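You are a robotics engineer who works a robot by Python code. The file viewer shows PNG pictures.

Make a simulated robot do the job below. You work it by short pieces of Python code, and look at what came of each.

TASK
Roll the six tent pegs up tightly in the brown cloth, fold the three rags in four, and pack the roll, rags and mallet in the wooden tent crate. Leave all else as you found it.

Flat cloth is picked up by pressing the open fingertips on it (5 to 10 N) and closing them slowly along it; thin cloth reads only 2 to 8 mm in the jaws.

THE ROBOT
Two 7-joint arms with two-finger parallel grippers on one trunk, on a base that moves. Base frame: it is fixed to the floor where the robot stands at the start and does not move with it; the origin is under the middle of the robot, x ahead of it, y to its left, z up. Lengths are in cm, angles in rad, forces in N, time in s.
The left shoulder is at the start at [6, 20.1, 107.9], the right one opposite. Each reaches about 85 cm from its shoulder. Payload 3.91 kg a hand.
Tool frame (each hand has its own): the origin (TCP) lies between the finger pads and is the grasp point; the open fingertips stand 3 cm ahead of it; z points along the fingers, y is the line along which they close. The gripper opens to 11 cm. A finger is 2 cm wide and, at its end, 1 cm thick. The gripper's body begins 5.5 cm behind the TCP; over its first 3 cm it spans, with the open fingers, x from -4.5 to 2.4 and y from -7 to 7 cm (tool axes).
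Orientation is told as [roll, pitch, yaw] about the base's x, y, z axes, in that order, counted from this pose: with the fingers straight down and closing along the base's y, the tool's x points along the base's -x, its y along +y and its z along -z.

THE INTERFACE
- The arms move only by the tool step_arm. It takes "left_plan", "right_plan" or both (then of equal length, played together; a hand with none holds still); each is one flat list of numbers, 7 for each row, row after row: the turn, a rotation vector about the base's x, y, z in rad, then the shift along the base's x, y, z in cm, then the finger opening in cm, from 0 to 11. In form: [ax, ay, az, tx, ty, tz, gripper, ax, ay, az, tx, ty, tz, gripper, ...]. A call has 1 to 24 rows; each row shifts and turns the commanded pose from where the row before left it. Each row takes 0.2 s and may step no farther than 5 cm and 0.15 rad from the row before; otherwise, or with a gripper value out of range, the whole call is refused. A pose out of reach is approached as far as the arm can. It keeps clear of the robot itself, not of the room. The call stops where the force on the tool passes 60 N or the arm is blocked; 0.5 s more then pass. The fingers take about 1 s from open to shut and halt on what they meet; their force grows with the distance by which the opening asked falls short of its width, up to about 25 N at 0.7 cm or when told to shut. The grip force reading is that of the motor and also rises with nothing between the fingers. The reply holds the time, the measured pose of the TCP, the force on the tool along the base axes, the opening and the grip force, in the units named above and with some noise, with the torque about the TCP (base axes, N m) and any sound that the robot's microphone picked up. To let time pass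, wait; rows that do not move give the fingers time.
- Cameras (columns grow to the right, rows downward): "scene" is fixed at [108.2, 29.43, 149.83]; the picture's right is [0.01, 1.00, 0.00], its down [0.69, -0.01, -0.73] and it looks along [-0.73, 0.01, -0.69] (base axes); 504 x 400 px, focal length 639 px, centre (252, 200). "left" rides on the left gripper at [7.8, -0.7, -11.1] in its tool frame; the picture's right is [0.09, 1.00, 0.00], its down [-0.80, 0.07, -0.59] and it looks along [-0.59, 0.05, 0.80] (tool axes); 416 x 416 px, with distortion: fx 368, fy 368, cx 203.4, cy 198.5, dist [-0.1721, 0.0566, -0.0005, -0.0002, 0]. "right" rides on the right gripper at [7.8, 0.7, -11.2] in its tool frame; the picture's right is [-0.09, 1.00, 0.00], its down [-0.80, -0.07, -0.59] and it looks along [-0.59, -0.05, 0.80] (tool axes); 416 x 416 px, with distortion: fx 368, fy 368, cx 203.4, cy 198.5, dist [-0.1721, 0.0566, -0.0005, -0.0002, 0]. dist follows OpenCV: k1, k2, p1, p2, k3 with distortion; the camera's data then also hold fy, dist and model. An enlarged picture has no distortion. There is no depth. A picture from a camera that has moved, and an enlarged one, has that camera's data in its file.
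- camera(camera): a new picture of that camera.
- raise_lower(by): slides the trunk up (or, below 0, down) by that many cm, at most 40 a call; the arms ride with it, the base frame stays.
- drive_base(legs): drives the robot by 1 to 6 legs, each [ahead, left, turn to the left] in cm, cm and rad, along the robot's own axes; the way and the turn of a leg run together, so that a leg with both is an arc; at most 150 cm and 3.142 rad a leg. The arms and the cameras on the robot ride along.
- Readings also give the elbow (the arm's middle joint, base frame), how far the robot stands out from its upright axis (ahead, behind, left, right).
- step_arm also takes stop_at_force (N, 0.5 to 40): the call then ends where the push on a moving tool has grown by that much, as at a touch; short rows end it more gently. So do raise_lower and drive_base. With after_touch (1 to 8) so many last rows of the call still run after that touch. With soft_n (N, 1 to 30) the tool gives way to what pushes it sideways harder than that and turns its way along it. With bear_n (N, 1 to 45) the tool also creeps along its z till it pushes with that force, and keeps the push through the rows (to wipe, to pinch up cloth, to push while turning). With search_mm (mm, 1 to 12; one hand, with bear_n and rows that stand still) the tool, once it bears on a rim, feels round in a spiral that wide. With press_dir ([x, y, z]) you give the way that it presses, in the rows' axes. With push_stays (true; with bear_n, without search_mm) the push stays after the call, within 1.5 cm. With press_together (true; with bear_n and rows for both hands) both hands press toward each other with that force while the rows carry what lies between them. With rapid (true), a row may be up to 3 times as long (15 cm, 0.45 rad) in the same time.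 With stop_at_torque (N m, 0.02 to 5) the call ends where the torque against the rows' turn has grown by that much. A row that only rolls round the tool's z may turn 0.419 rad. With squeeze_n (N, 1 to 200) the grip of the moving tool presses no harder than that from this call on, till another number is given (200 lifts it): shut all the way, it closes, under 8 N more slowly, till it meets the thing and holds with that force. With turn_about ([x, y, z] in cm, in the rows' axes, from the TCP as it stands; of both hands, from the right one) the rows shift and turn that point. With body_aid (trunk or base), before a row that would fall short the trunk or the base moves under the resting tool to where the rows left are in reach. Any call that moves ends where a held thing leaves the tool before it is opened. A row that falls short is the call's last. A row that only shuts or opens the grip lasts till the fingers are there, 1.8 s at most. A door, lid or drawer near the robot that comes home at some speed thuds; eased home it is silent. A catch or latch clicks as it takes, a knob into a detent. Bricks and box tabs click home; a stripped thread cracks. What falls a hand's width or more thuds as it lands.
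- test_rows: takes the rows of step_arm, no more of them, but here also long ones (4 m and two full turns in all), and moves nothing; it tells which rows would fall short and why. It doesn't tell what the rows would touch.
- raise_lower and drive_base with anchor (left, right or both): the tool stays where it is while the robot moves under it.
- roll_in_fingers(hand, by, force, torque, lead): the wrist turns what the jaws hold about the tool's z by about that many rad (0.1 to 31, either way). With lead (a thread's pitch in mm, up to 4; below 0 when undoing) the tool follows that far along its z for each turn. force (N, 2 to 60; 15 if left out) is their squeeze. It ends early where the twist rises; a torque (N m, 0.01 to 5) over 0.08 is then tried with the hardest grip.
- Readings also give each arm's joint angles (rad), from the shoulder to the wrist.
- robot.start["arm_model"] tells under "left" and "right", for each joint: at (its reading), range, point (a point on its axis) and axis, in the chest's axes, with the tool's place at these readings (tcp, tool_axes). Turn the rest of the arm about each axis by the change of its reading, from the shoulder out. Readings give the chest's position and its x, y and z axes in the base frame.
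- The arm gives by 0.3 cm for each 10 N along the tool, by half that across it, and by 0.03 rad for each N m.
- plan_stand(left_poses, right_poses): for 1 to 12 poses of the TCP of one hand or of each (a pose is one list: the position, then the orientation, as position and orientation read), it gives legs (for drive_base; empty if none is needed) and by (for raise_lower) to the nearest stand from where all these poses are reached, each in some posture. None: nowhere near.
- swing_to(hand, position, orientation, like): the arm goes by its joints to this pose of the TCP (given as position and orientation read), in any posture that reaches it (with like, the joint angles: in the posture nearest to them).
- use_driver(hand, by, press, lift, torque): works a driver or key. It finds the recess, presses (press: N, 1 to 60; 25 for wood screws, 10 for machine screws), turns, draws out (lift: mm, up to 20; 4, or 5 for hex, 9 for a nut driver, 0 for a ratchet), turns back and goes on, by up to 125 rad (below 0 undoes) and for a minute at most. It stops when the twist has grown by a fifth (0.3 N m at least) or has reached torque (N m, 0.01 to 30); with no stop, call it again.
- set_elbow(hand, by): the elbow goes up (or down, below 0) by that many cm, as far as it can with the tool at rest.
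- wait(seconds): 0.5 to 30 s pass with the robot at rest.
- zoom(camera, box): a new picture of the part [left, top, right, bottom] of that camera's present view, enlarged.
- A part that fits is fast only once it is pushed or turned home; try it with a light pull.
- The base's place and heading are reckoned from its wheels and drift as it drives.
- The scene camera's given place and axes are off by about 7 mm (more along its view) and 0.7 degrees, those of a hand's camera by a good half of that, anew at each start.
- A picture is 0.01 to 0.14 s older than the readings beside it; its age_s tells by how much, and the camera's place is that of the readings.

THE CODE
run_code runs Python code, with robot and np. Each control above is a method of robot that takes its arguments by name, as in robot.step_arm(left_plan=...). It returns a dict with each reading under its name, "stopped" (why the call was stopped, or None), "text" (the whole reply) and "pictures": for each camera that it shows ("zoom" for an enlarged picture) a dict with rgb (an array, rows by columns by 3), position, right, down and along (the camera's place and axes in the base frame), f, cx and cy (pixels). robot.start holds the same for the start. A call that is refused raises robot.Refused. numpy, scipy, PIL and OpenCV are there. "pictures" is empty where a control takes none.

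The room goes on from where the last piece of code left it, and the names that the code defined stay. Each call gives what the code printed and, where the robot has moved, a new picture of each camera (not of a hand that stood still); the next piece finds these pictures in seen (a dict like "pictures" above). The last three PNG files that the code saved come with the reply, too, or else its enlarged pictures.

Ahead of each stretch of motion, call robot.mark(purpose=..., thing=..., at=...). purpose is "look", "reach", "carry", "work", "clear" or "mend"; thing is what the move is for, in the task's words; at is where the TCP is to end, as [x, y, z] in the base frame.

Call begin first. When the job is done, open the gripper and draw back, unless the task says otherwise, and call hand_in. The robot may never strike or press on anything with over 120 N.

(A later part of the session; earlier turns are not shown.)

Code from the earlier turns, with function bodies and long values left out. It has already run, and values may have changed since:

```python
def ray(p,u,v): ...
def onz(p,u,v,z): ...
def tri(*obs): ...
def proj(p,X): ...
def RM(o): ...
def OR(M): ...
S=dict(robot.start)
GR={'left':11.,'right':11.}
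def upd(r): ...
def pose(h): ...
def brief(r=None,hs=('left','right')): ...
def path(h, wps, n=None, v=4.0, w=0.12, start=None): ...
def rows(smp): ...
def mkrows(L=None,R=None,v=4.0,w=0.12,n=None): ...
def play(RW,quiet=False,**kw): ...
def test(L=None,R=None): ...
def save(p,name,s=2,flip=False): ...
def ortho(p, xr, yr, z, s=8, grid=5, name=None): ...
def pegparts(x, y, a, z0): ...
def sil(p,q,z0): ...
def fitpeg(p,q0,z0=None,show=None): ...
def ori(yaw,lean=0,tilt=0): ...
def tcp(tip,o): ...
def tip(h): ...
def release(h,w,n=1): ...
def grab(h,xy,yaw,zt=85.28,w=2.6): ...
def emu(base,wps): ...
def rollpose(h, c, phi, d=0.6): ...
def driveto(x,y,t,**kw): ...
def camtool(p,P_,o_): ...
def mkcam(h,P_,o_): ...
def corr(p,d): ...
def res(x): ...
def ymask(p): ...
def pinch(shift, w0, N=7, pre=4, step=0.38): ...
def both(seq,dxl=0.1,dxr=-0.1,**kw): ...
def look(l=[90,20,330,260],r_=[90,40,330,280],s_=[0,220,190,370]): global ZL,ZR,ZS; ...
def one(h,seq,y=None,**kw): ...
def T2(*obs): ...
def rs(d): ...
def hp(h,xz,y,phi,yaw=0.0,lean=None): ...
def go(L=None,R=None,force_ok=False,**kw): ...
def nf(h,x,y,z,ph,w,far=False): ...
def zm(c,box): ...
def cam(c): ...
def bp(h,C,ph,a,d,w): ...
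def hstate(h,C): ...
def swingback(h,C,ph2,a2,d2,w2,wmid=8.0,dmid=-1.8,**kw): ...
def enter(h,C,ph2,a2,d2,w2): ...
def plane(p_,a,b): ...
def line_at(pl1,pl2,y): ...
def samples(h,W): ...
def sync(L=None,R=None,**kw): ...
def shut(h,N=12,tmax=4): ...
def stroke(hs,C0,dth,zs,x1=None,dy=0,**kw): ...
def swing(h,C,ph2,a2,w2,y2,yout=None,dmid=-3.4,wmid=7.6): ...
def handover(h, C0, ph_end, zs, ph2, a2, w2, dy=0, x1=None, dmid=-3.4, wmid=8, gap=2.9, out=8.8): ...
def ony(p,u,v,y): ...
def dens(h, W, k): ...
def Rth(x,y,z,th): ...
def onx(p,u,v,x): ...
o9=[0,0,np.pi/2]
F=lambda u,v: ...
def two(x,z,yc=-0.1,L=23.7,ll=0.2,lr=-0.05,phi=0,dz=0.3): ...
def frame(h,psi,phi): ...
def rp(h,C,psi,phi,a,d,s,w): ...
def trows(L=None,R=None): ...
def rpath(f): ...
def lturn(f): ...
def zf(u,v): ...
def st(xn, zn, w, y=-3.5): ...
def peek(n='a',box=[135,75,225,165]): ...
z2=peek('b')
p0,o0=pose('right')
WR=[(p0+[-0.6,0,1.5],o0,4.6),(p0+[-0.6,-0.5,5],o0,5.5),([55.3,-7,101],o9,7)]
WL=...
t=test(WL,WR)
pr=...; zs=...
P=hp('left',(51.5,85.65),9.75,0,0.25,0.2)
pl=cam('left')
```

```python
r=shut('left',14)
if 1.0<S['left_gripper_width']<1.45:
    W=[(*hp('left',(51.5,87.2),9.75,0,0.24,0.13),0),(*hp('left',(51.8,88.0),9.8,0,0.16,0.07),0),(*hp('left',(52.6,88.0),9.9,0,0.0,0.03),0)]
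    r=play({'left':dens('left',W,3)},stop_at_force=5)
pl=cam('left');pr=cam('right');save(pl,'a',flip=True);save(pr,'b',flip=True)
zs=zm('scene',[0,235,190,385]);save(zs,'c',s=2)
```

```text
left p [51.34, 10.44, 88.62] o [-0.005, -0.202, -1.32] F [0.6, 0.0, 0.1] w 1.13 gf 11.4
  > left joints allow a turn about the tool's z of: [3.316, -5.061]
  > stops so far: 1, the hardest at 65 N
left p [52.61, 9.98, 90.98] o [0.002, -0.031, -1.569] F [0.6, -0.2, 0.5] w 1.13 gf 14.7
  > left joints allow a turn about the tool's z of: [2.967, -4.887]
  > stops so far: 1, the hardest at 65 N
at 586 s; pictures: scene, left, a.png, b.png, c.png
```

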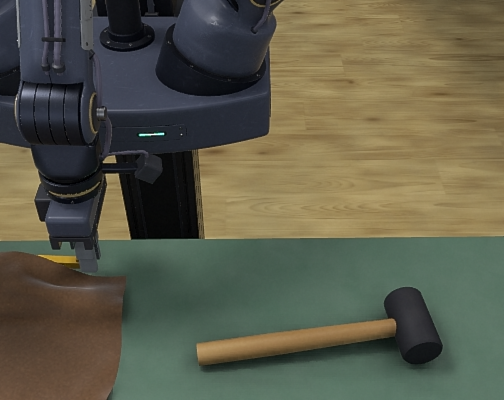

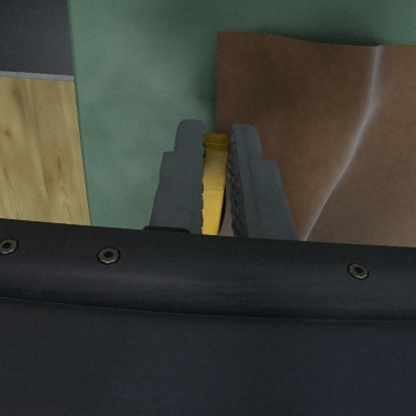

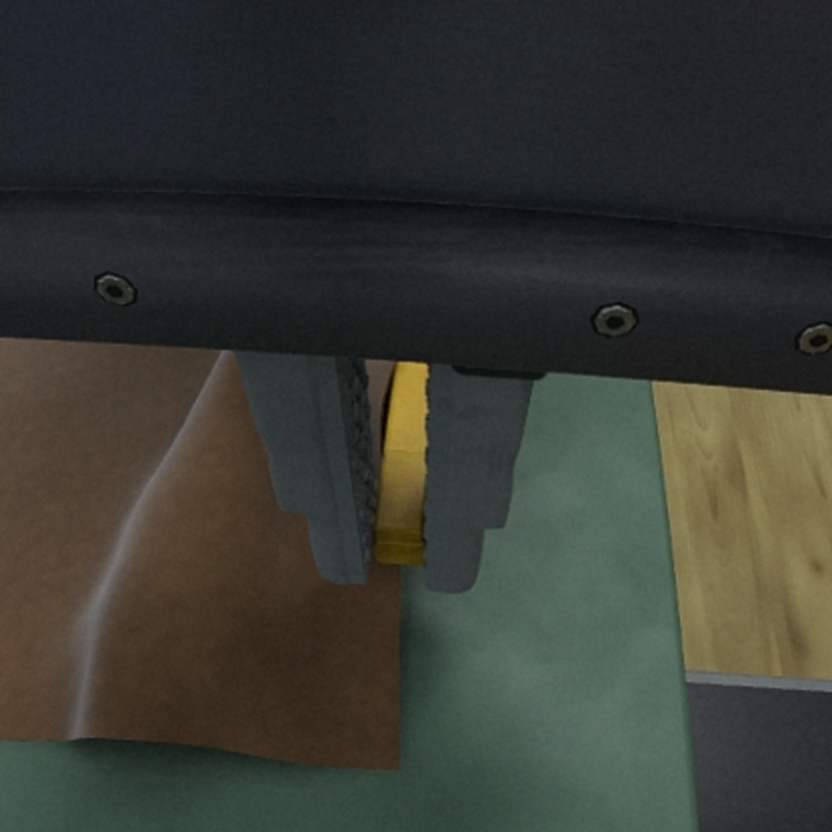

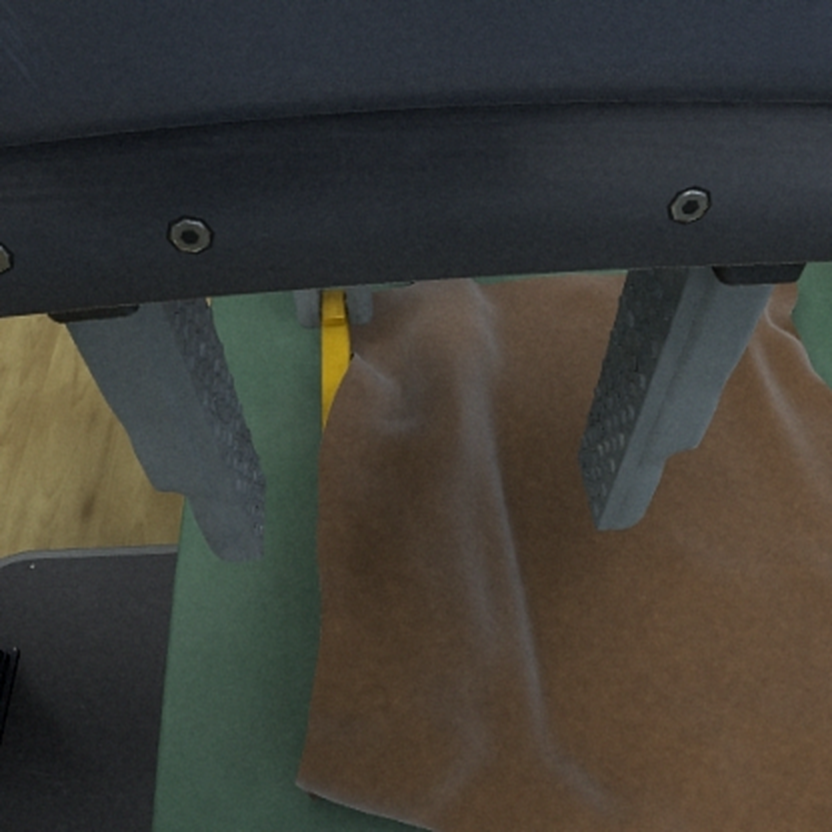

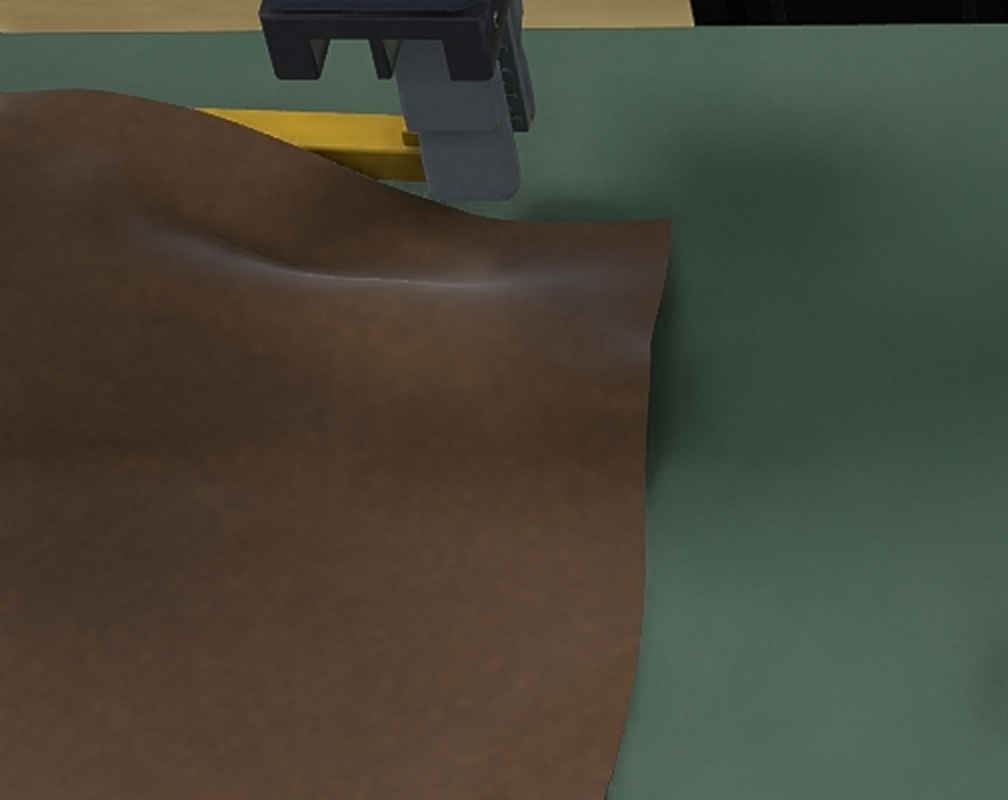

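```python
W=[(*hp('left',(52.1,87.0),10.1,0,0.03,0.0),0),(*hp('left',(52.0,85.55),10.3,0,0.03,-0.02),0)]
r=play({'left':dens('left',W,4)},stop_at_force=2.5)
print(tip('left'))
pl=cam('left');pr=cam('right');save(pl,'a',flip=True);save(pr,'b',flip=True)
zs=zm('scene',[0,235,190,385]);save(zs,'c',s=2)
```

```text
left p [52.06, 10.22, 88.54] o [-0.002, 0.019, -1.545] F [0.6, 0.3, 1.3] w 1.13 gf 14.7
  > left joints allow a turn about the tool's z of: [2.967, -4.712]
  > stops so far: 1, the hardest at 65 N
[52.053 10.277 85.541]
at 588 s; pictures: scene, left, a.png, b.png, c.png
```

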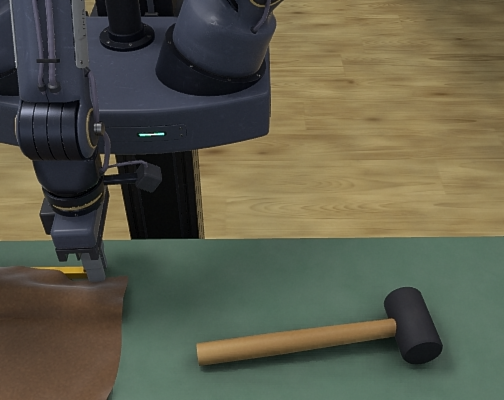

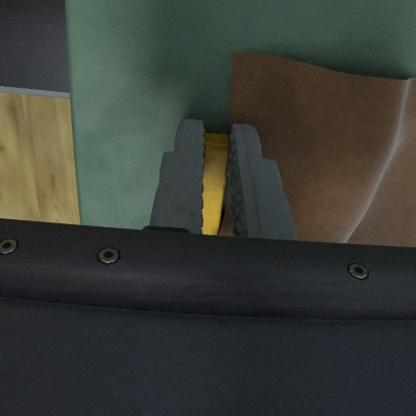

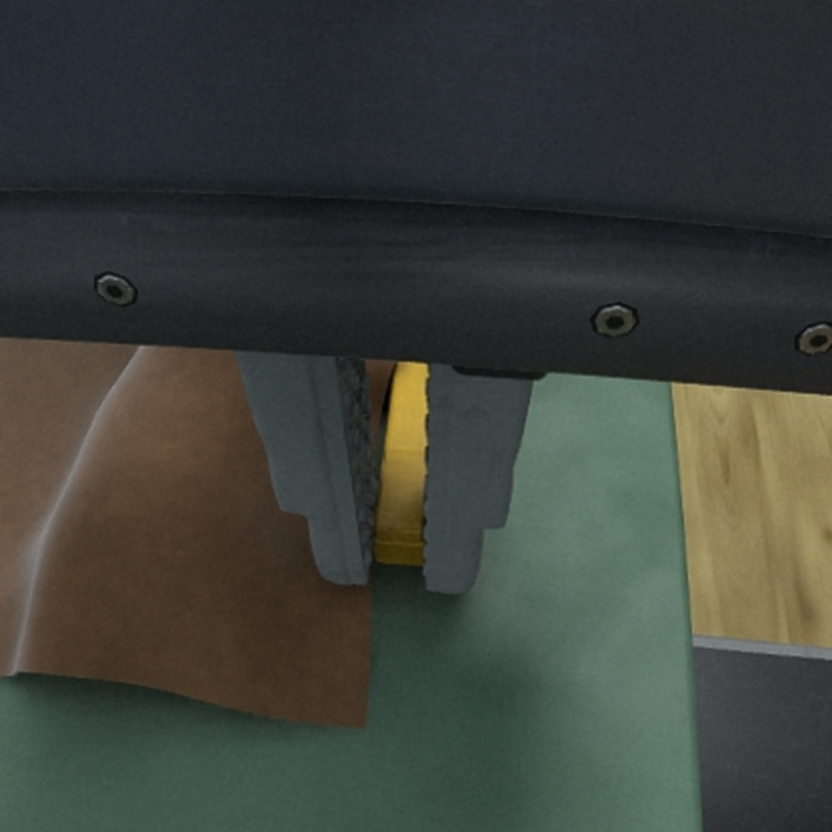

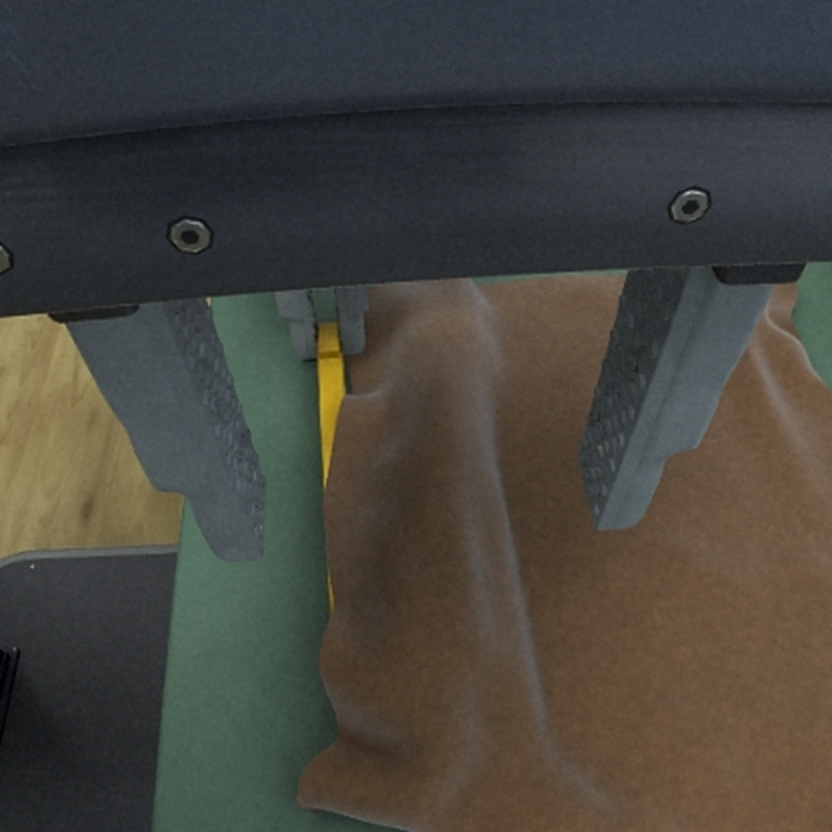

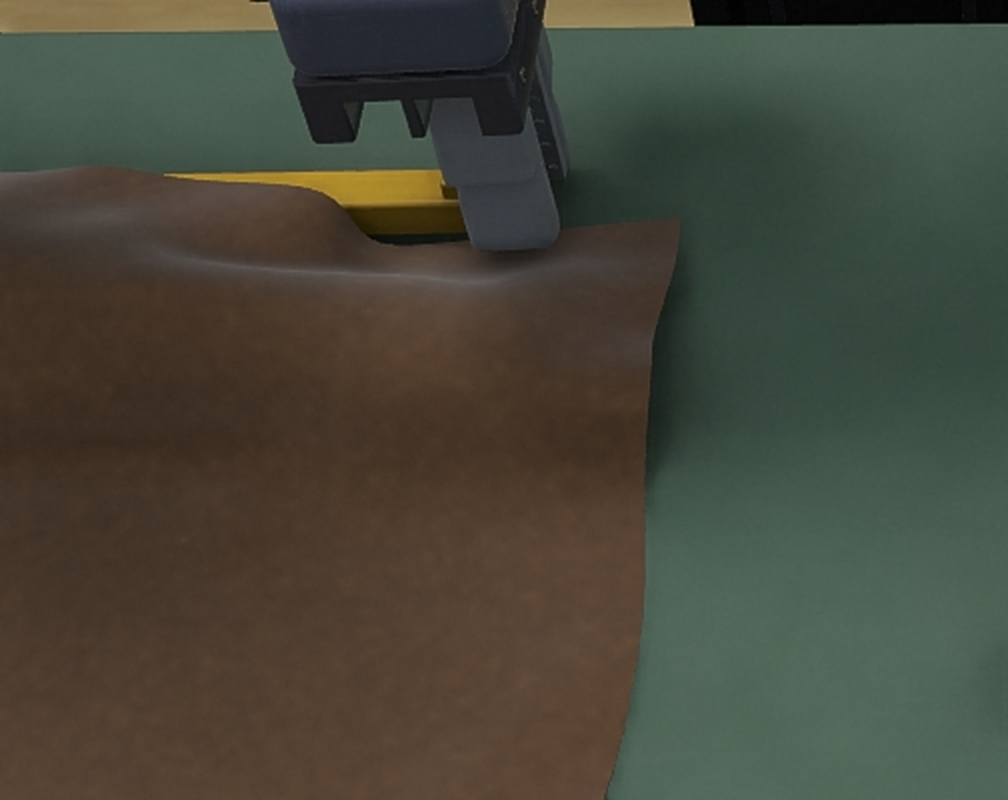

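```python
robot.mark(purpose='clear',thing='tent peg',at=[56,20,99])
p0,o0=pose('left')
go(L=[(p0,o0,1.9)],n=3,quiet=True,squeeze_n=200)
r=go(L=[(p0+[0,0.3,3.5],o0,2.2),(*hp('left',(54.5,94),21,0,0,0.75),7)],v=2.5)
pl=cam('left');pr=cam('right');save(pl,'a',flip=True)
ortho(pr,(48,66),(-14,12),87.5,s=32,grid=2,name='b')
zs=zm('scene',[0,235,190,385]);save(zs,'c',s=2)
```

```text
left p [54.52, 23.13, 96.25] o [-0.002, -0.752, -1.571] F [-0.2, 0.0, -2.1] w 6.99 gf 0.1
  > left joints allow a turn about the tool's z of: [2.269, -5.76]
  > stops so far: 1, the hardest at 65 N
at 591 s; pictures: scene, left, a.png, b.png, c.png
```

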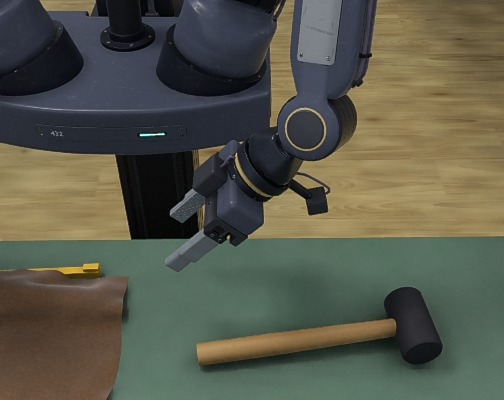

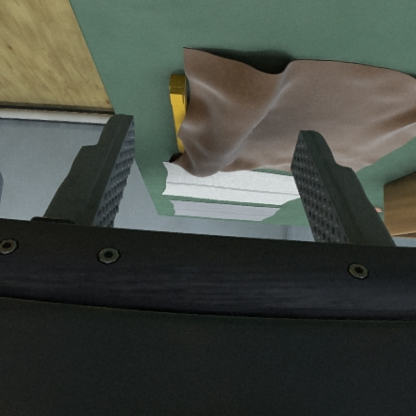

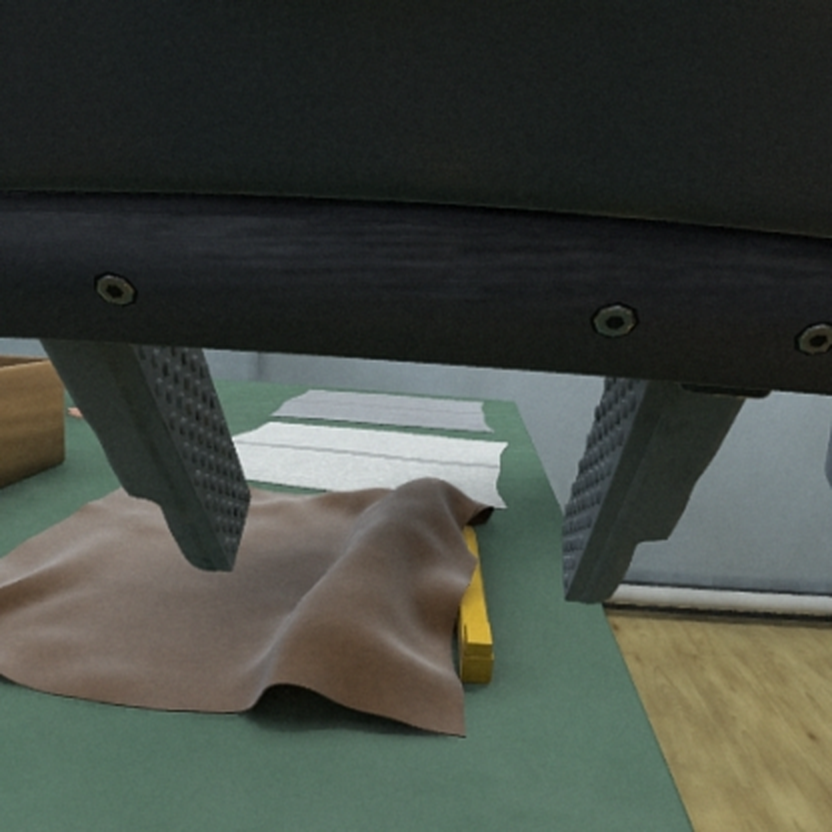

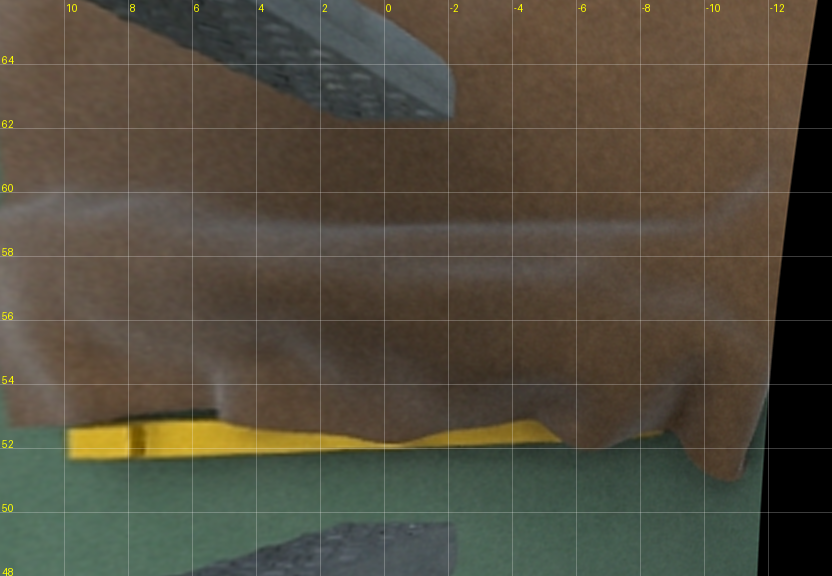

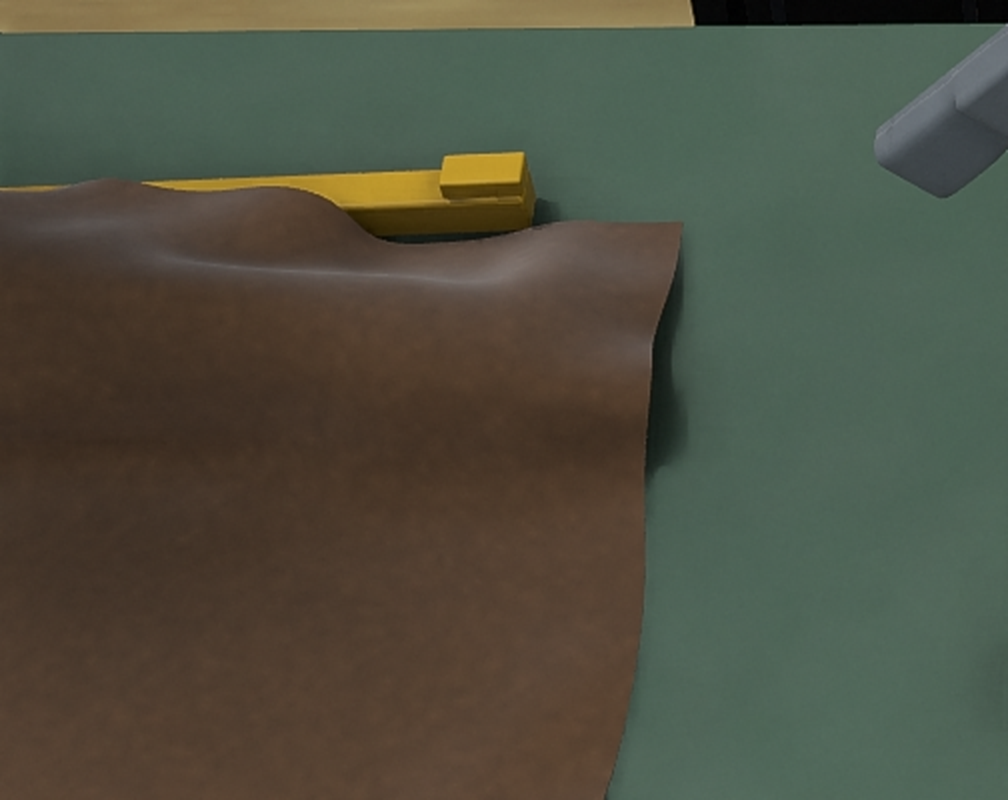

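```python
robot.mark(purpose='work',thing='brown cloth round the tent pegs',at=[56.4,1.4,88.4])
def sp(xn,xf,zt,y=1.4): return ([(xn+xf)/2,y,zt+3],o9,xf-xn)
r=go(R=[sp(50.9,60.0,92),sp(50.9,60.0,88.4)],v=2.5,quiet=True)
r=play({'right':dens('right',[sp(50.9,60.0,86.8),sp(51.0,59.9,85.9),sp(51.2,59.7,85.5)],2)},stop_at_force=4)
print(tip('right'))
pl=cam('left');pr=cam('right');save(pl,'a',flip=True);save(pr,'b',flip=True)
```

```text
right p [55.47, 1.29, 88.47] o [0.0, -0.004, 1.573] F [0.1, 0.1, 0.8] w 8.47 gf 0.1
  > right joints allow a turn about the tool's z of: [3.316, -2.793]
  > stops so far: 1, the hardest at 65 N
[55.47   1.302 85.47 ]
at 596 s; pictures: scene, right, a.png, b.png
```

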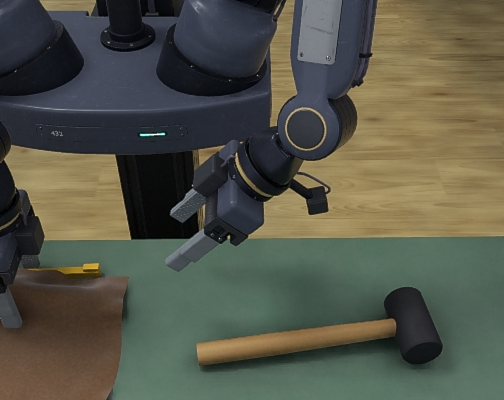

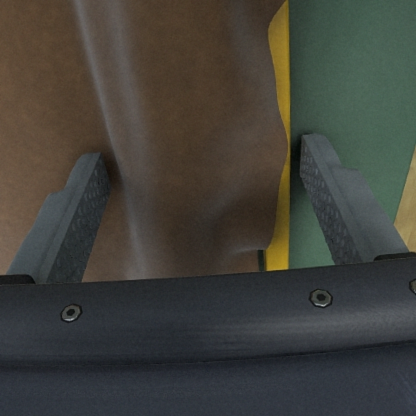

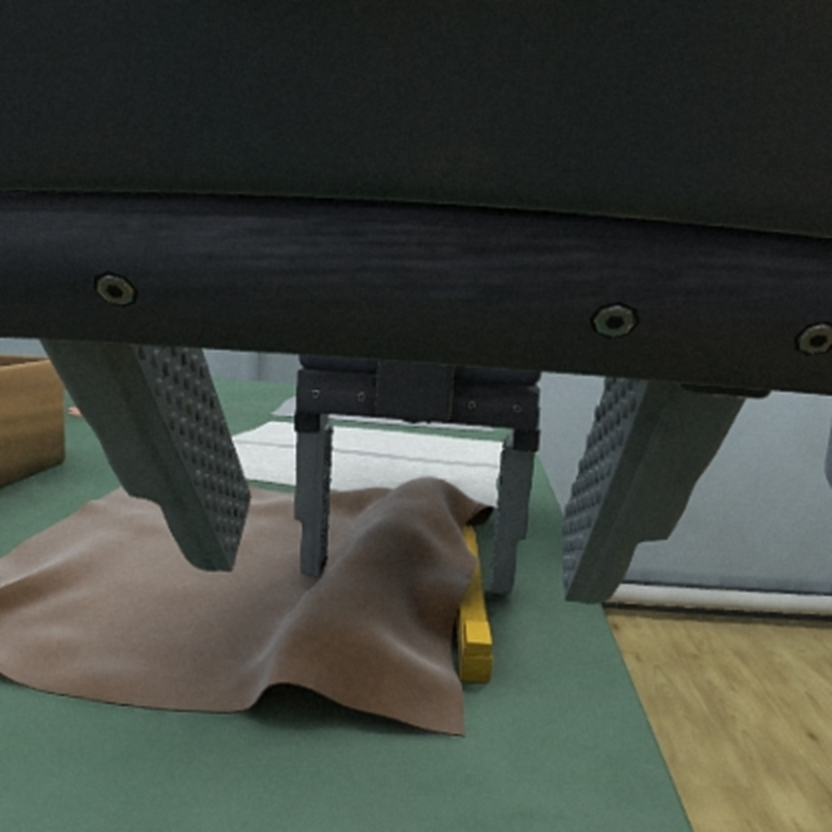

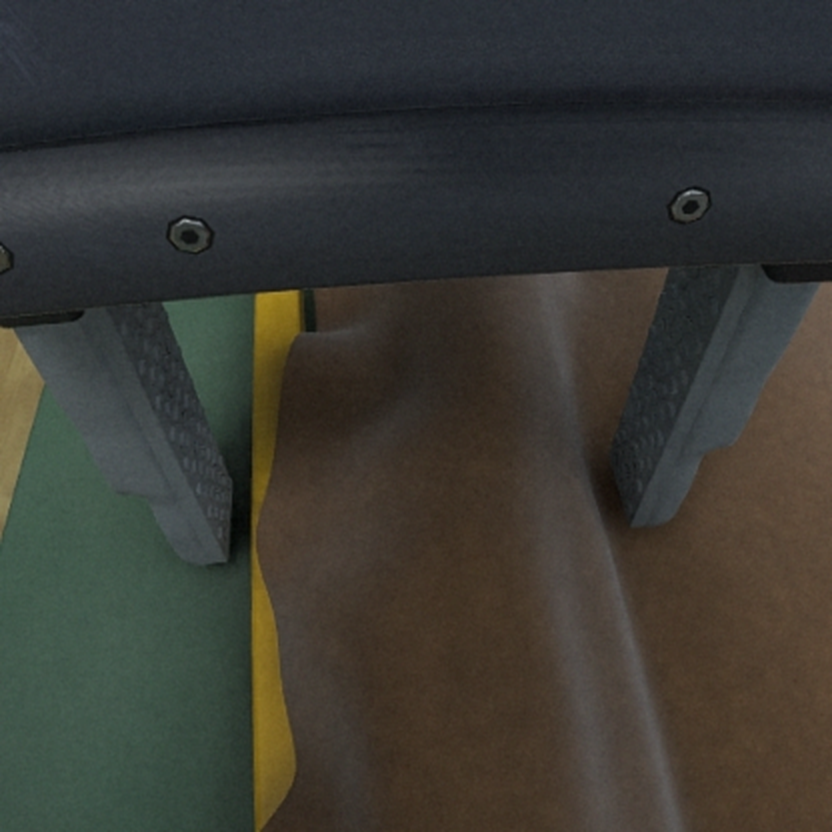

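```python
w=GR['right']
r=play({'right':[[0,0,0,0,0,-0.1,w],[0,0,0,0,0,0,w],[0,0,0,0,0,0,w]]+[[0,0,0,0.3,0,0,w]]*8},bear_n=3)
print(tip('right'))
pl=cam('left');pr=cam('right');save(pl,'a',flip=True);save(pr,'b',flip=True)
zs=zm('scene',[0,235,190,385]);save(zs,'c',s=2)
```

```text
right p [57.85, 1.32, 88.09] o [-0.002, -0.004, 1.573] F [-0.8, 0.6, 2.8] w 8.47 gf 0.0
  > right joints allow a turn about the tool's z of: [5.236, -2.618]
  > stops so far: 1, the hardest at 65 N
[57.856  1.332 85.09 ]
at 598 s; pictures: scene, right, a.png, b.png, c.png
```

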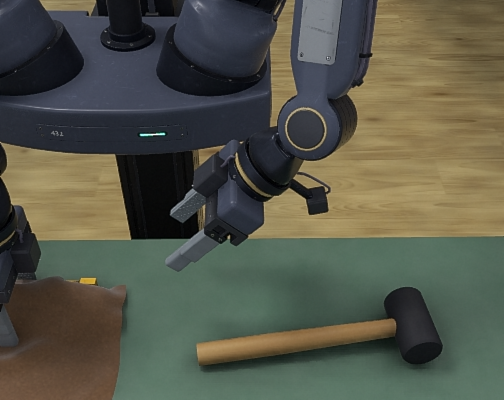

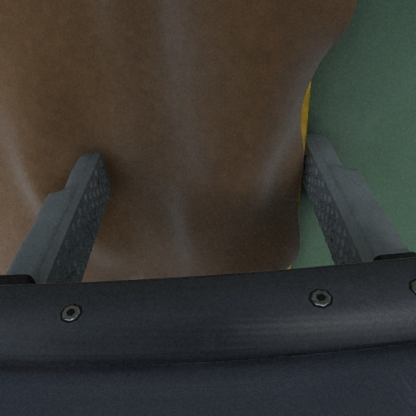

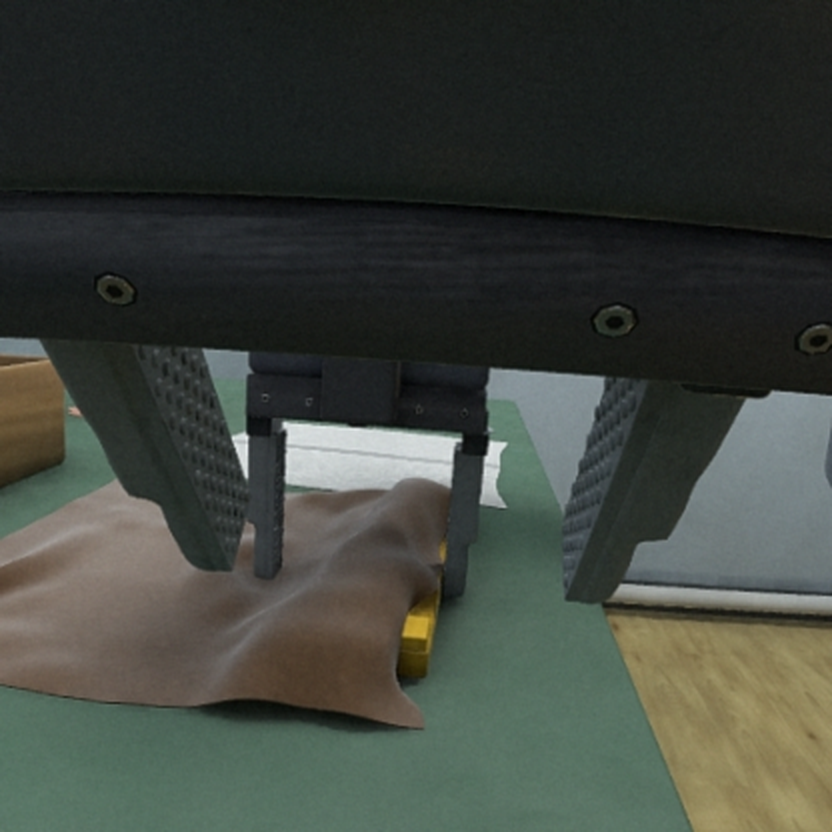

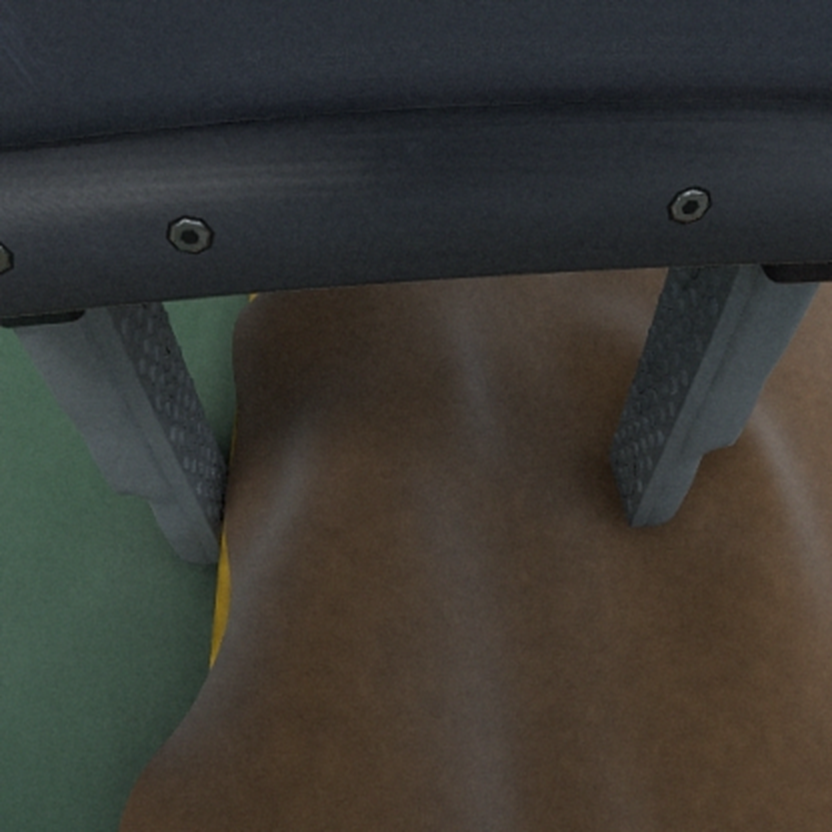

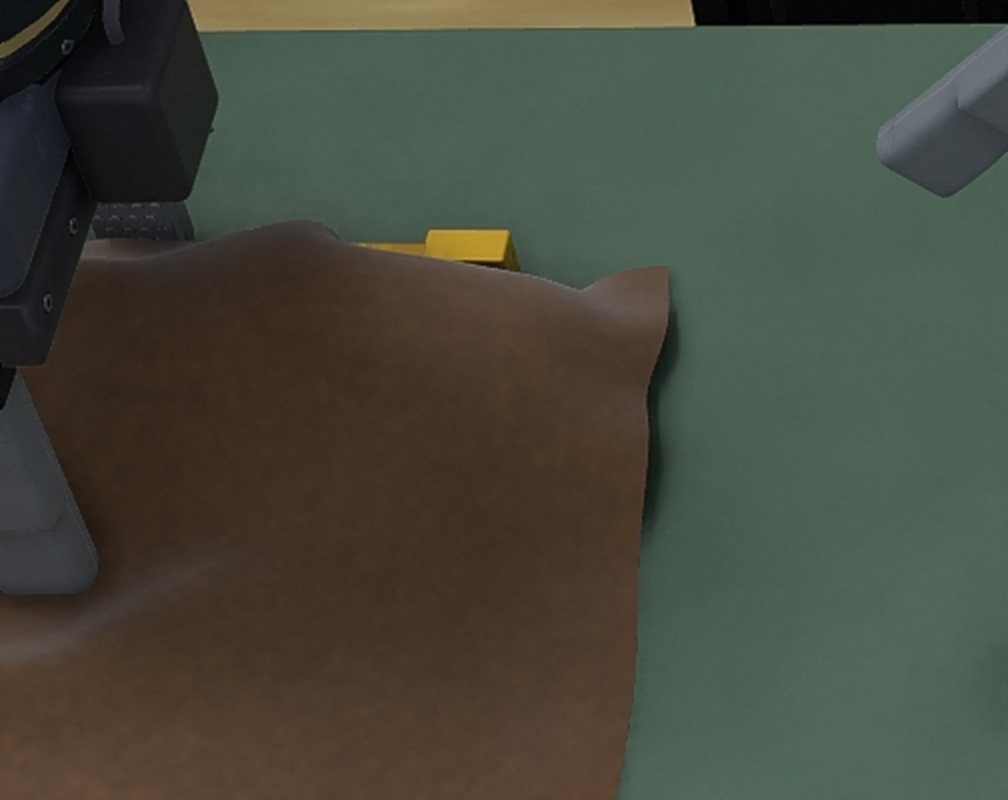

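```python
W=[sp(53.4,62.0,86.0,1.35),sp(53.35,61.0,86.3,1.35),sp(53.4,60.3,85.85,1.35),sp(53.5,59.6,85.5,1.35),sp(53.6,59.1,85.35,1.35)]
r=play({'right':dens('right',W,2)},squeeze_n=10)
r=play({'right':[[0,0,0,0,0,0,5.1],[0,0,0,0,0,0,4.8],[0]*7]},squeeze_n=10)
r=upd(robot.wait(seconds=0.6));brief(r,('right',));print(S['right_moment'])
pl=cam('left');pr=cam('right');save(pl,'a',flip=True);save(pr,'b',flip=True)
zs=zm('scene',[0,235,190,385]);save(zs,'c',s=2)
```

```text
right p [56.37, 1.38, 88.26] o [0.005, 0.004, 1.567] F [0.5, 0.2, 0.2] w 5.39 gf 0.3
  > right joints allow a turn about the tool's z of: [3.316, -2.618]
  > stops so far: 1, the hardest at 65 N
right p [56.37, 1.41, 88.23] o [0.007, 0.003, 1.567] F [0.6, 0.1, 1.0] w 4.81 gf 8.5
  > right joints allow a turn about the tool's z of: [3.316, -2.618]
  > stops so far: 1, the hardest at 65 N
right p [56.35, 1.41, 88.24] o [0.0, 0.004, 1.565] F [0.0, -0.3, 0.4] w 4.78 gf 9.5
  > stops so far: 1, the hardest at 65 N
[-0.02, 0.06, -0.01]
at 603 s; pictures: scene, right, a.png, b.png, c.png
```

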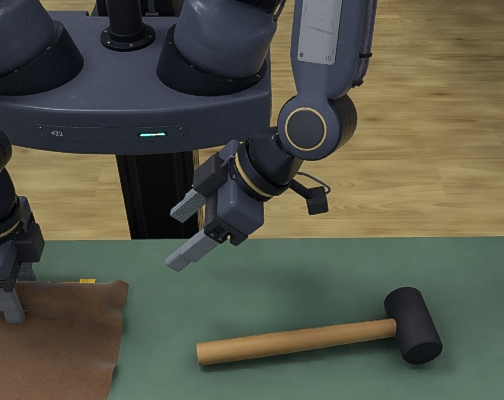

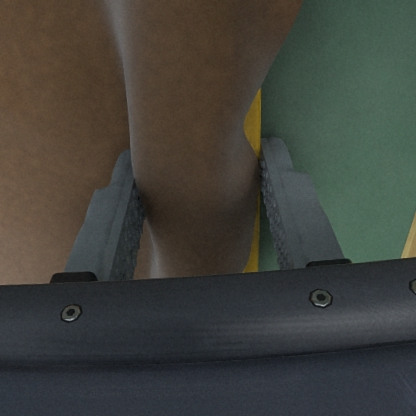

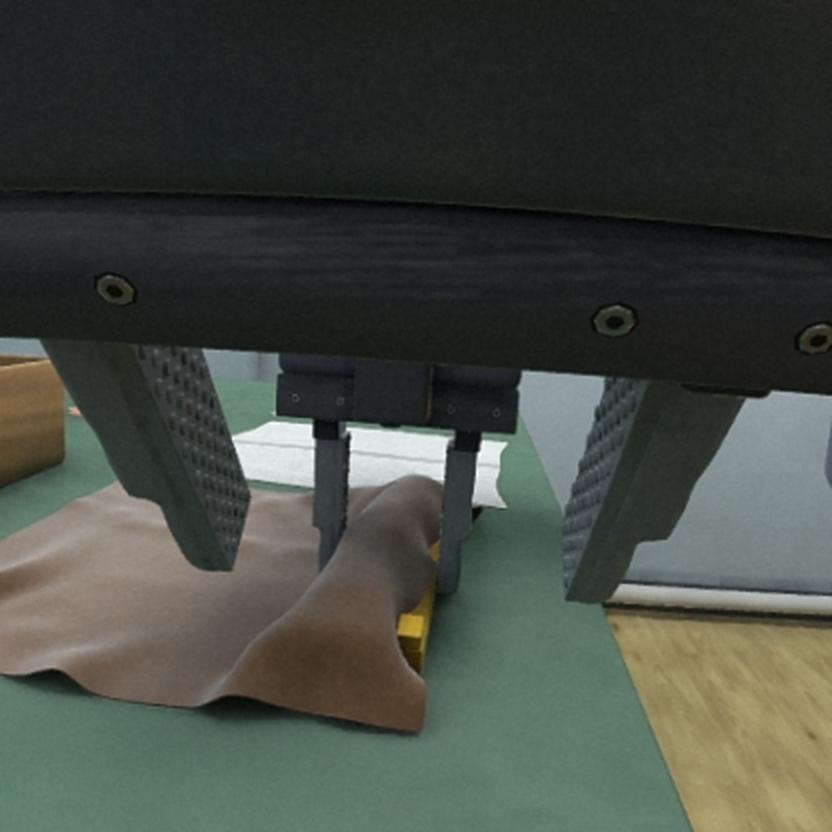

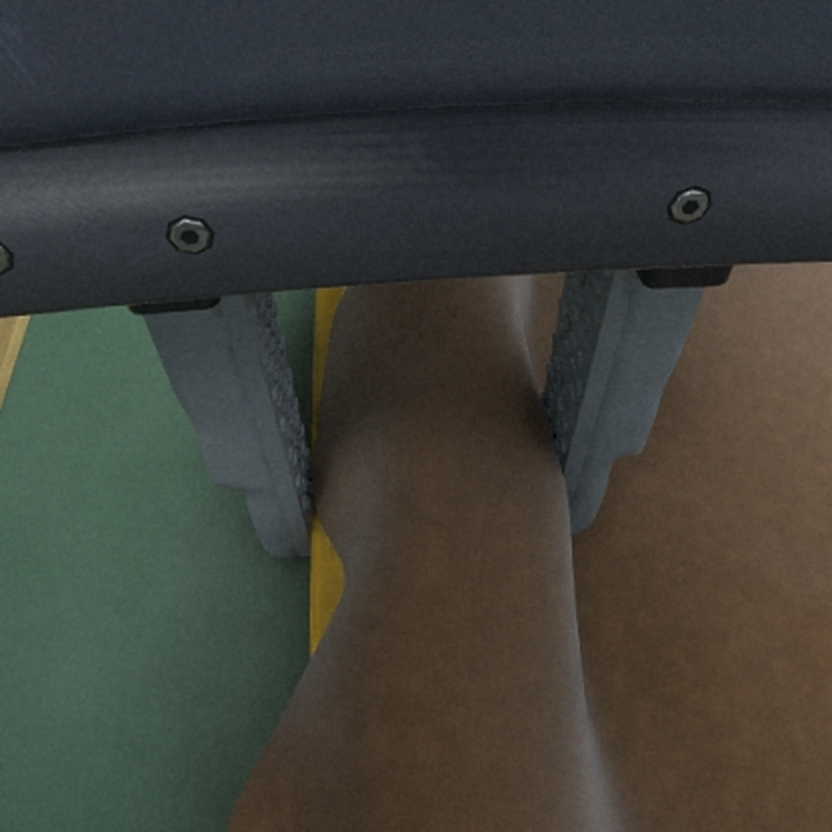

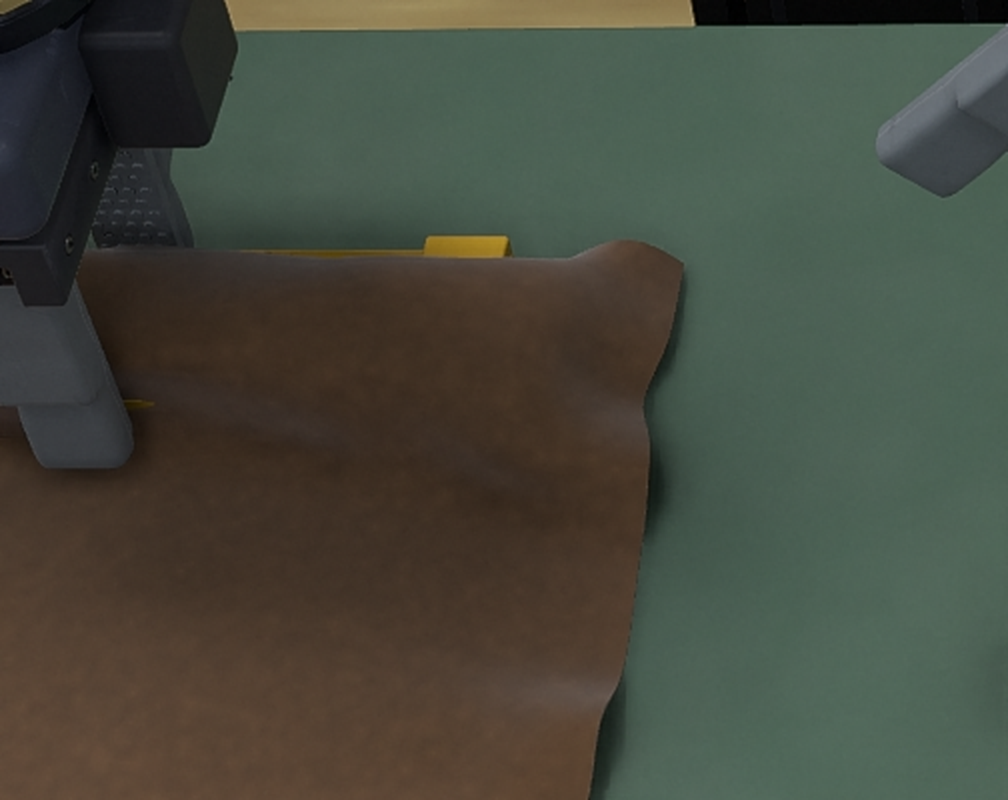

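```python
F0=np.array(upd(robot.wait(seconds=0.5))['right_contact_force']);M0=np.array(S['right_moment'])
robot.mark(purpose='work',thing='brown cloth round the tent pegs',at=[56.35,1.4,90])
r=play({'right':[[0,0,0,0,0,0.25,0]]*3+[[0,0,0,0,0,0.4,0]]*3+[[0]*7]*3},squeeze_n=12)
print(F0,M0,S['right_contact_force'],S['right_moment'],S.get('right_mean force'))
pl=cam('left');pr=cam('right');save(zm('left',[130,30,290,190]),'a',flip=True);save(pr,'b',flip=True)
zs=zm('scene',[0,235,190,385]);save(zs,'c',s=2)
```

```text
right p [56.39, 1.4, 90.2] o [0.007, 0.003, 1.566] F [0.2, 0.1, -1.4] w 4.76 gf 11.8
  > right joints allow a turn about the tool's z of: [5.236, -2.618]
  > stops so far: 1, the hardest at 65 N
[ 0.3 -0.1  0.6] [ 0.01  0.02 -0.01] [0.2, 0.1, -1.4] [-0.04, 0.03, 0.0] [0.15, 0.13, -1.38]
at 605 s; pictures: scene, right, a.png, b.png, c.png
```

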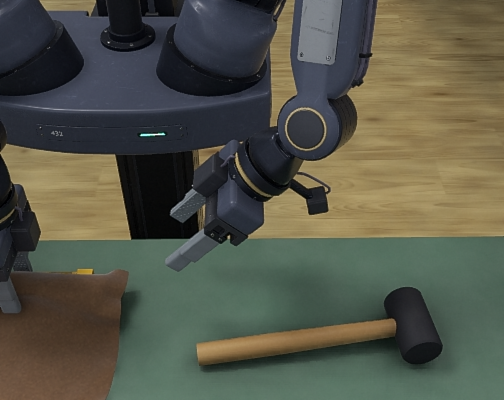

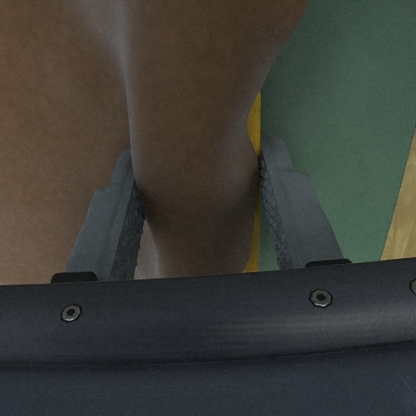

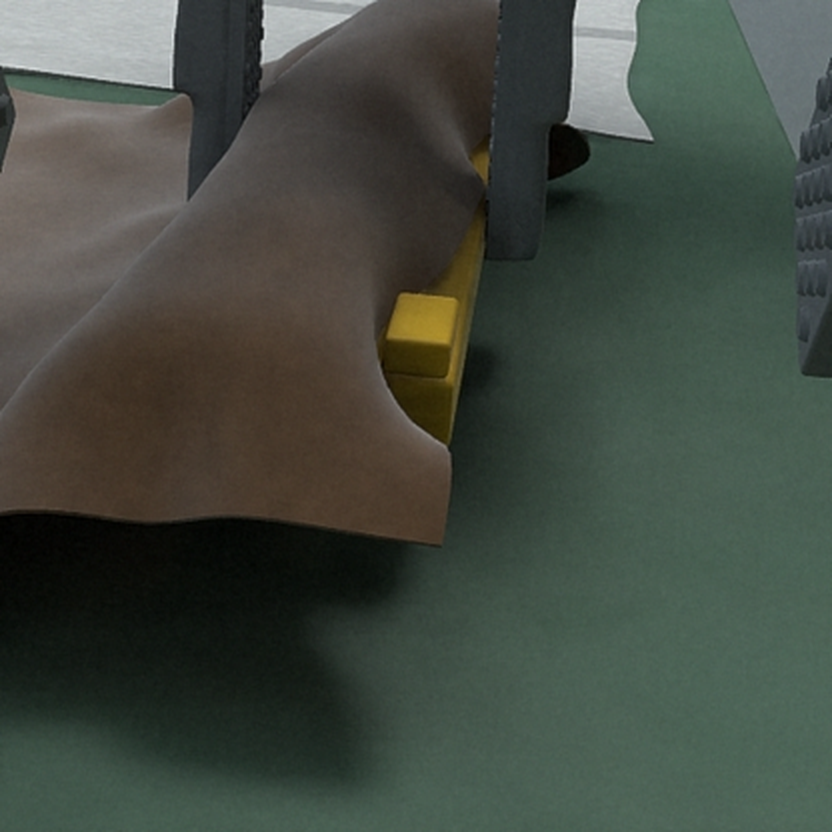

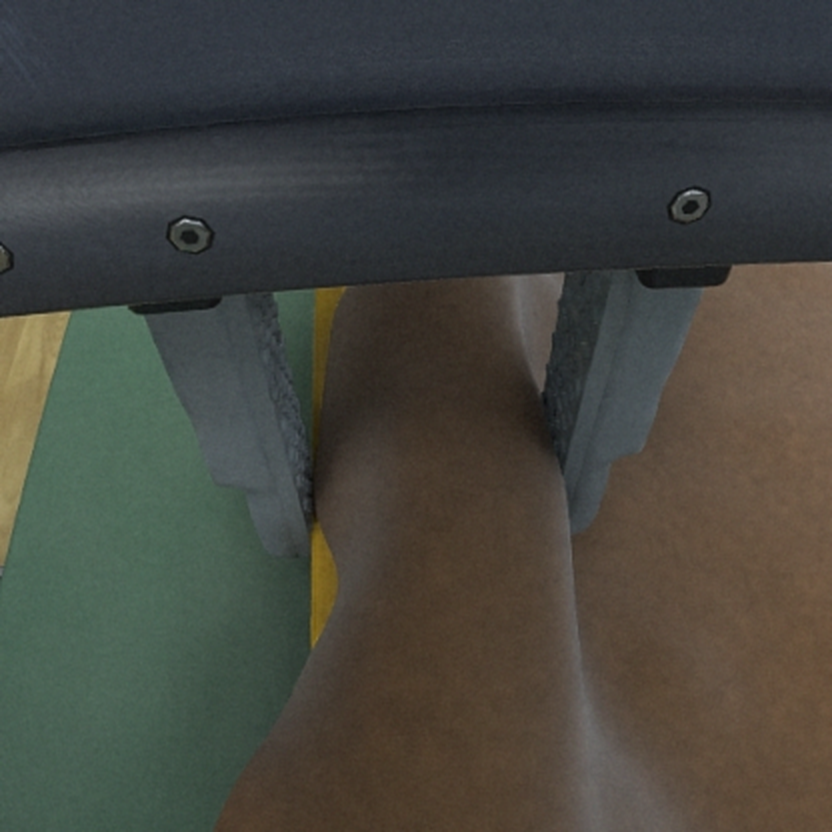

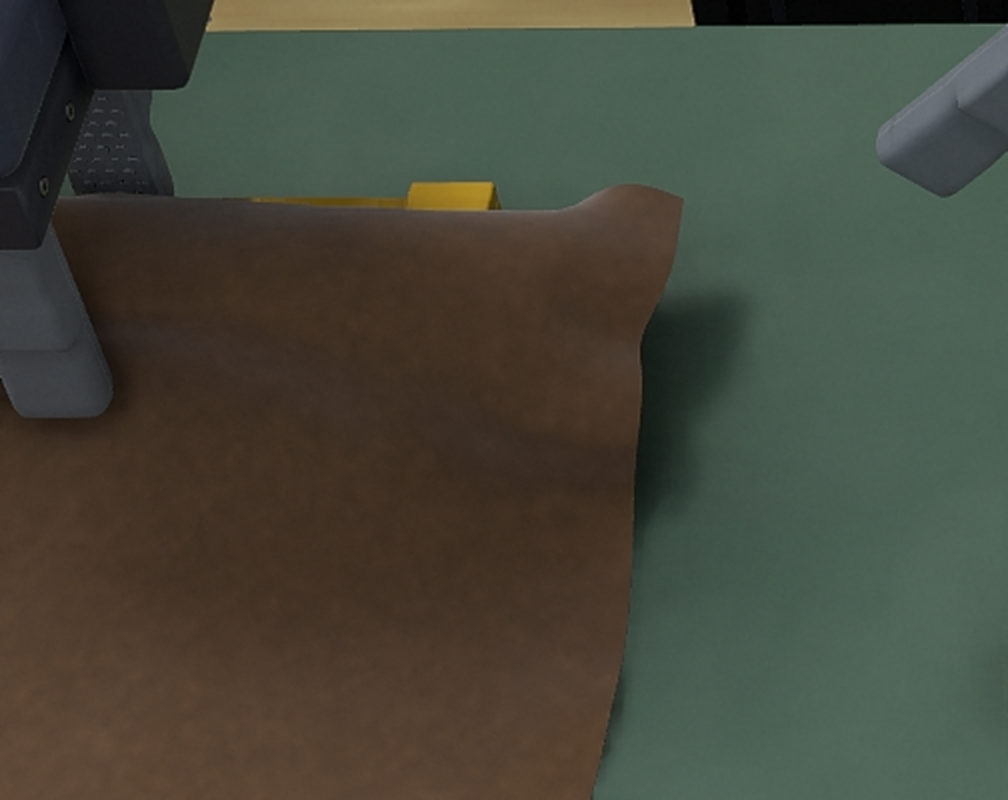

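```python
r=play({'right':[[0,0,0,-0.1,0,0.7,0]]*7+[[0]*7]*3},quiet=True)
Ms=[S['right_moment']];Fs=[S['right_mean force']]
r=upd(robot.wait(seconds=0.5));Ms.append(S['right_moment']);Fs.append(S['right_contact_force'])
brief(r,('right',));print(Ms,Fs)
pl=cam('left');pr=cam('right');save(pl,'a',flip=True);save(pr,'b',flip=True)
zs=zm('scene',[0,215,190,365]);save(zs,'c',s=2)
```

```text
right p [55.71, 1.42, 95.11] o [0.007, 0.003, 1.566] F [0.0, 0.2, -1.5] w 4.76 gf 12.6
  > stops so far: 1, the hardest at 65 N
[[-0.04, 0.0, 0.0], [-0.05, 0.0, 0.0]] [[0.01, 0.15, -1.4], [0.0, 0.2, -1.5]]
at 608 s; pictures: scene, right, a.png, b.png, c.png
```

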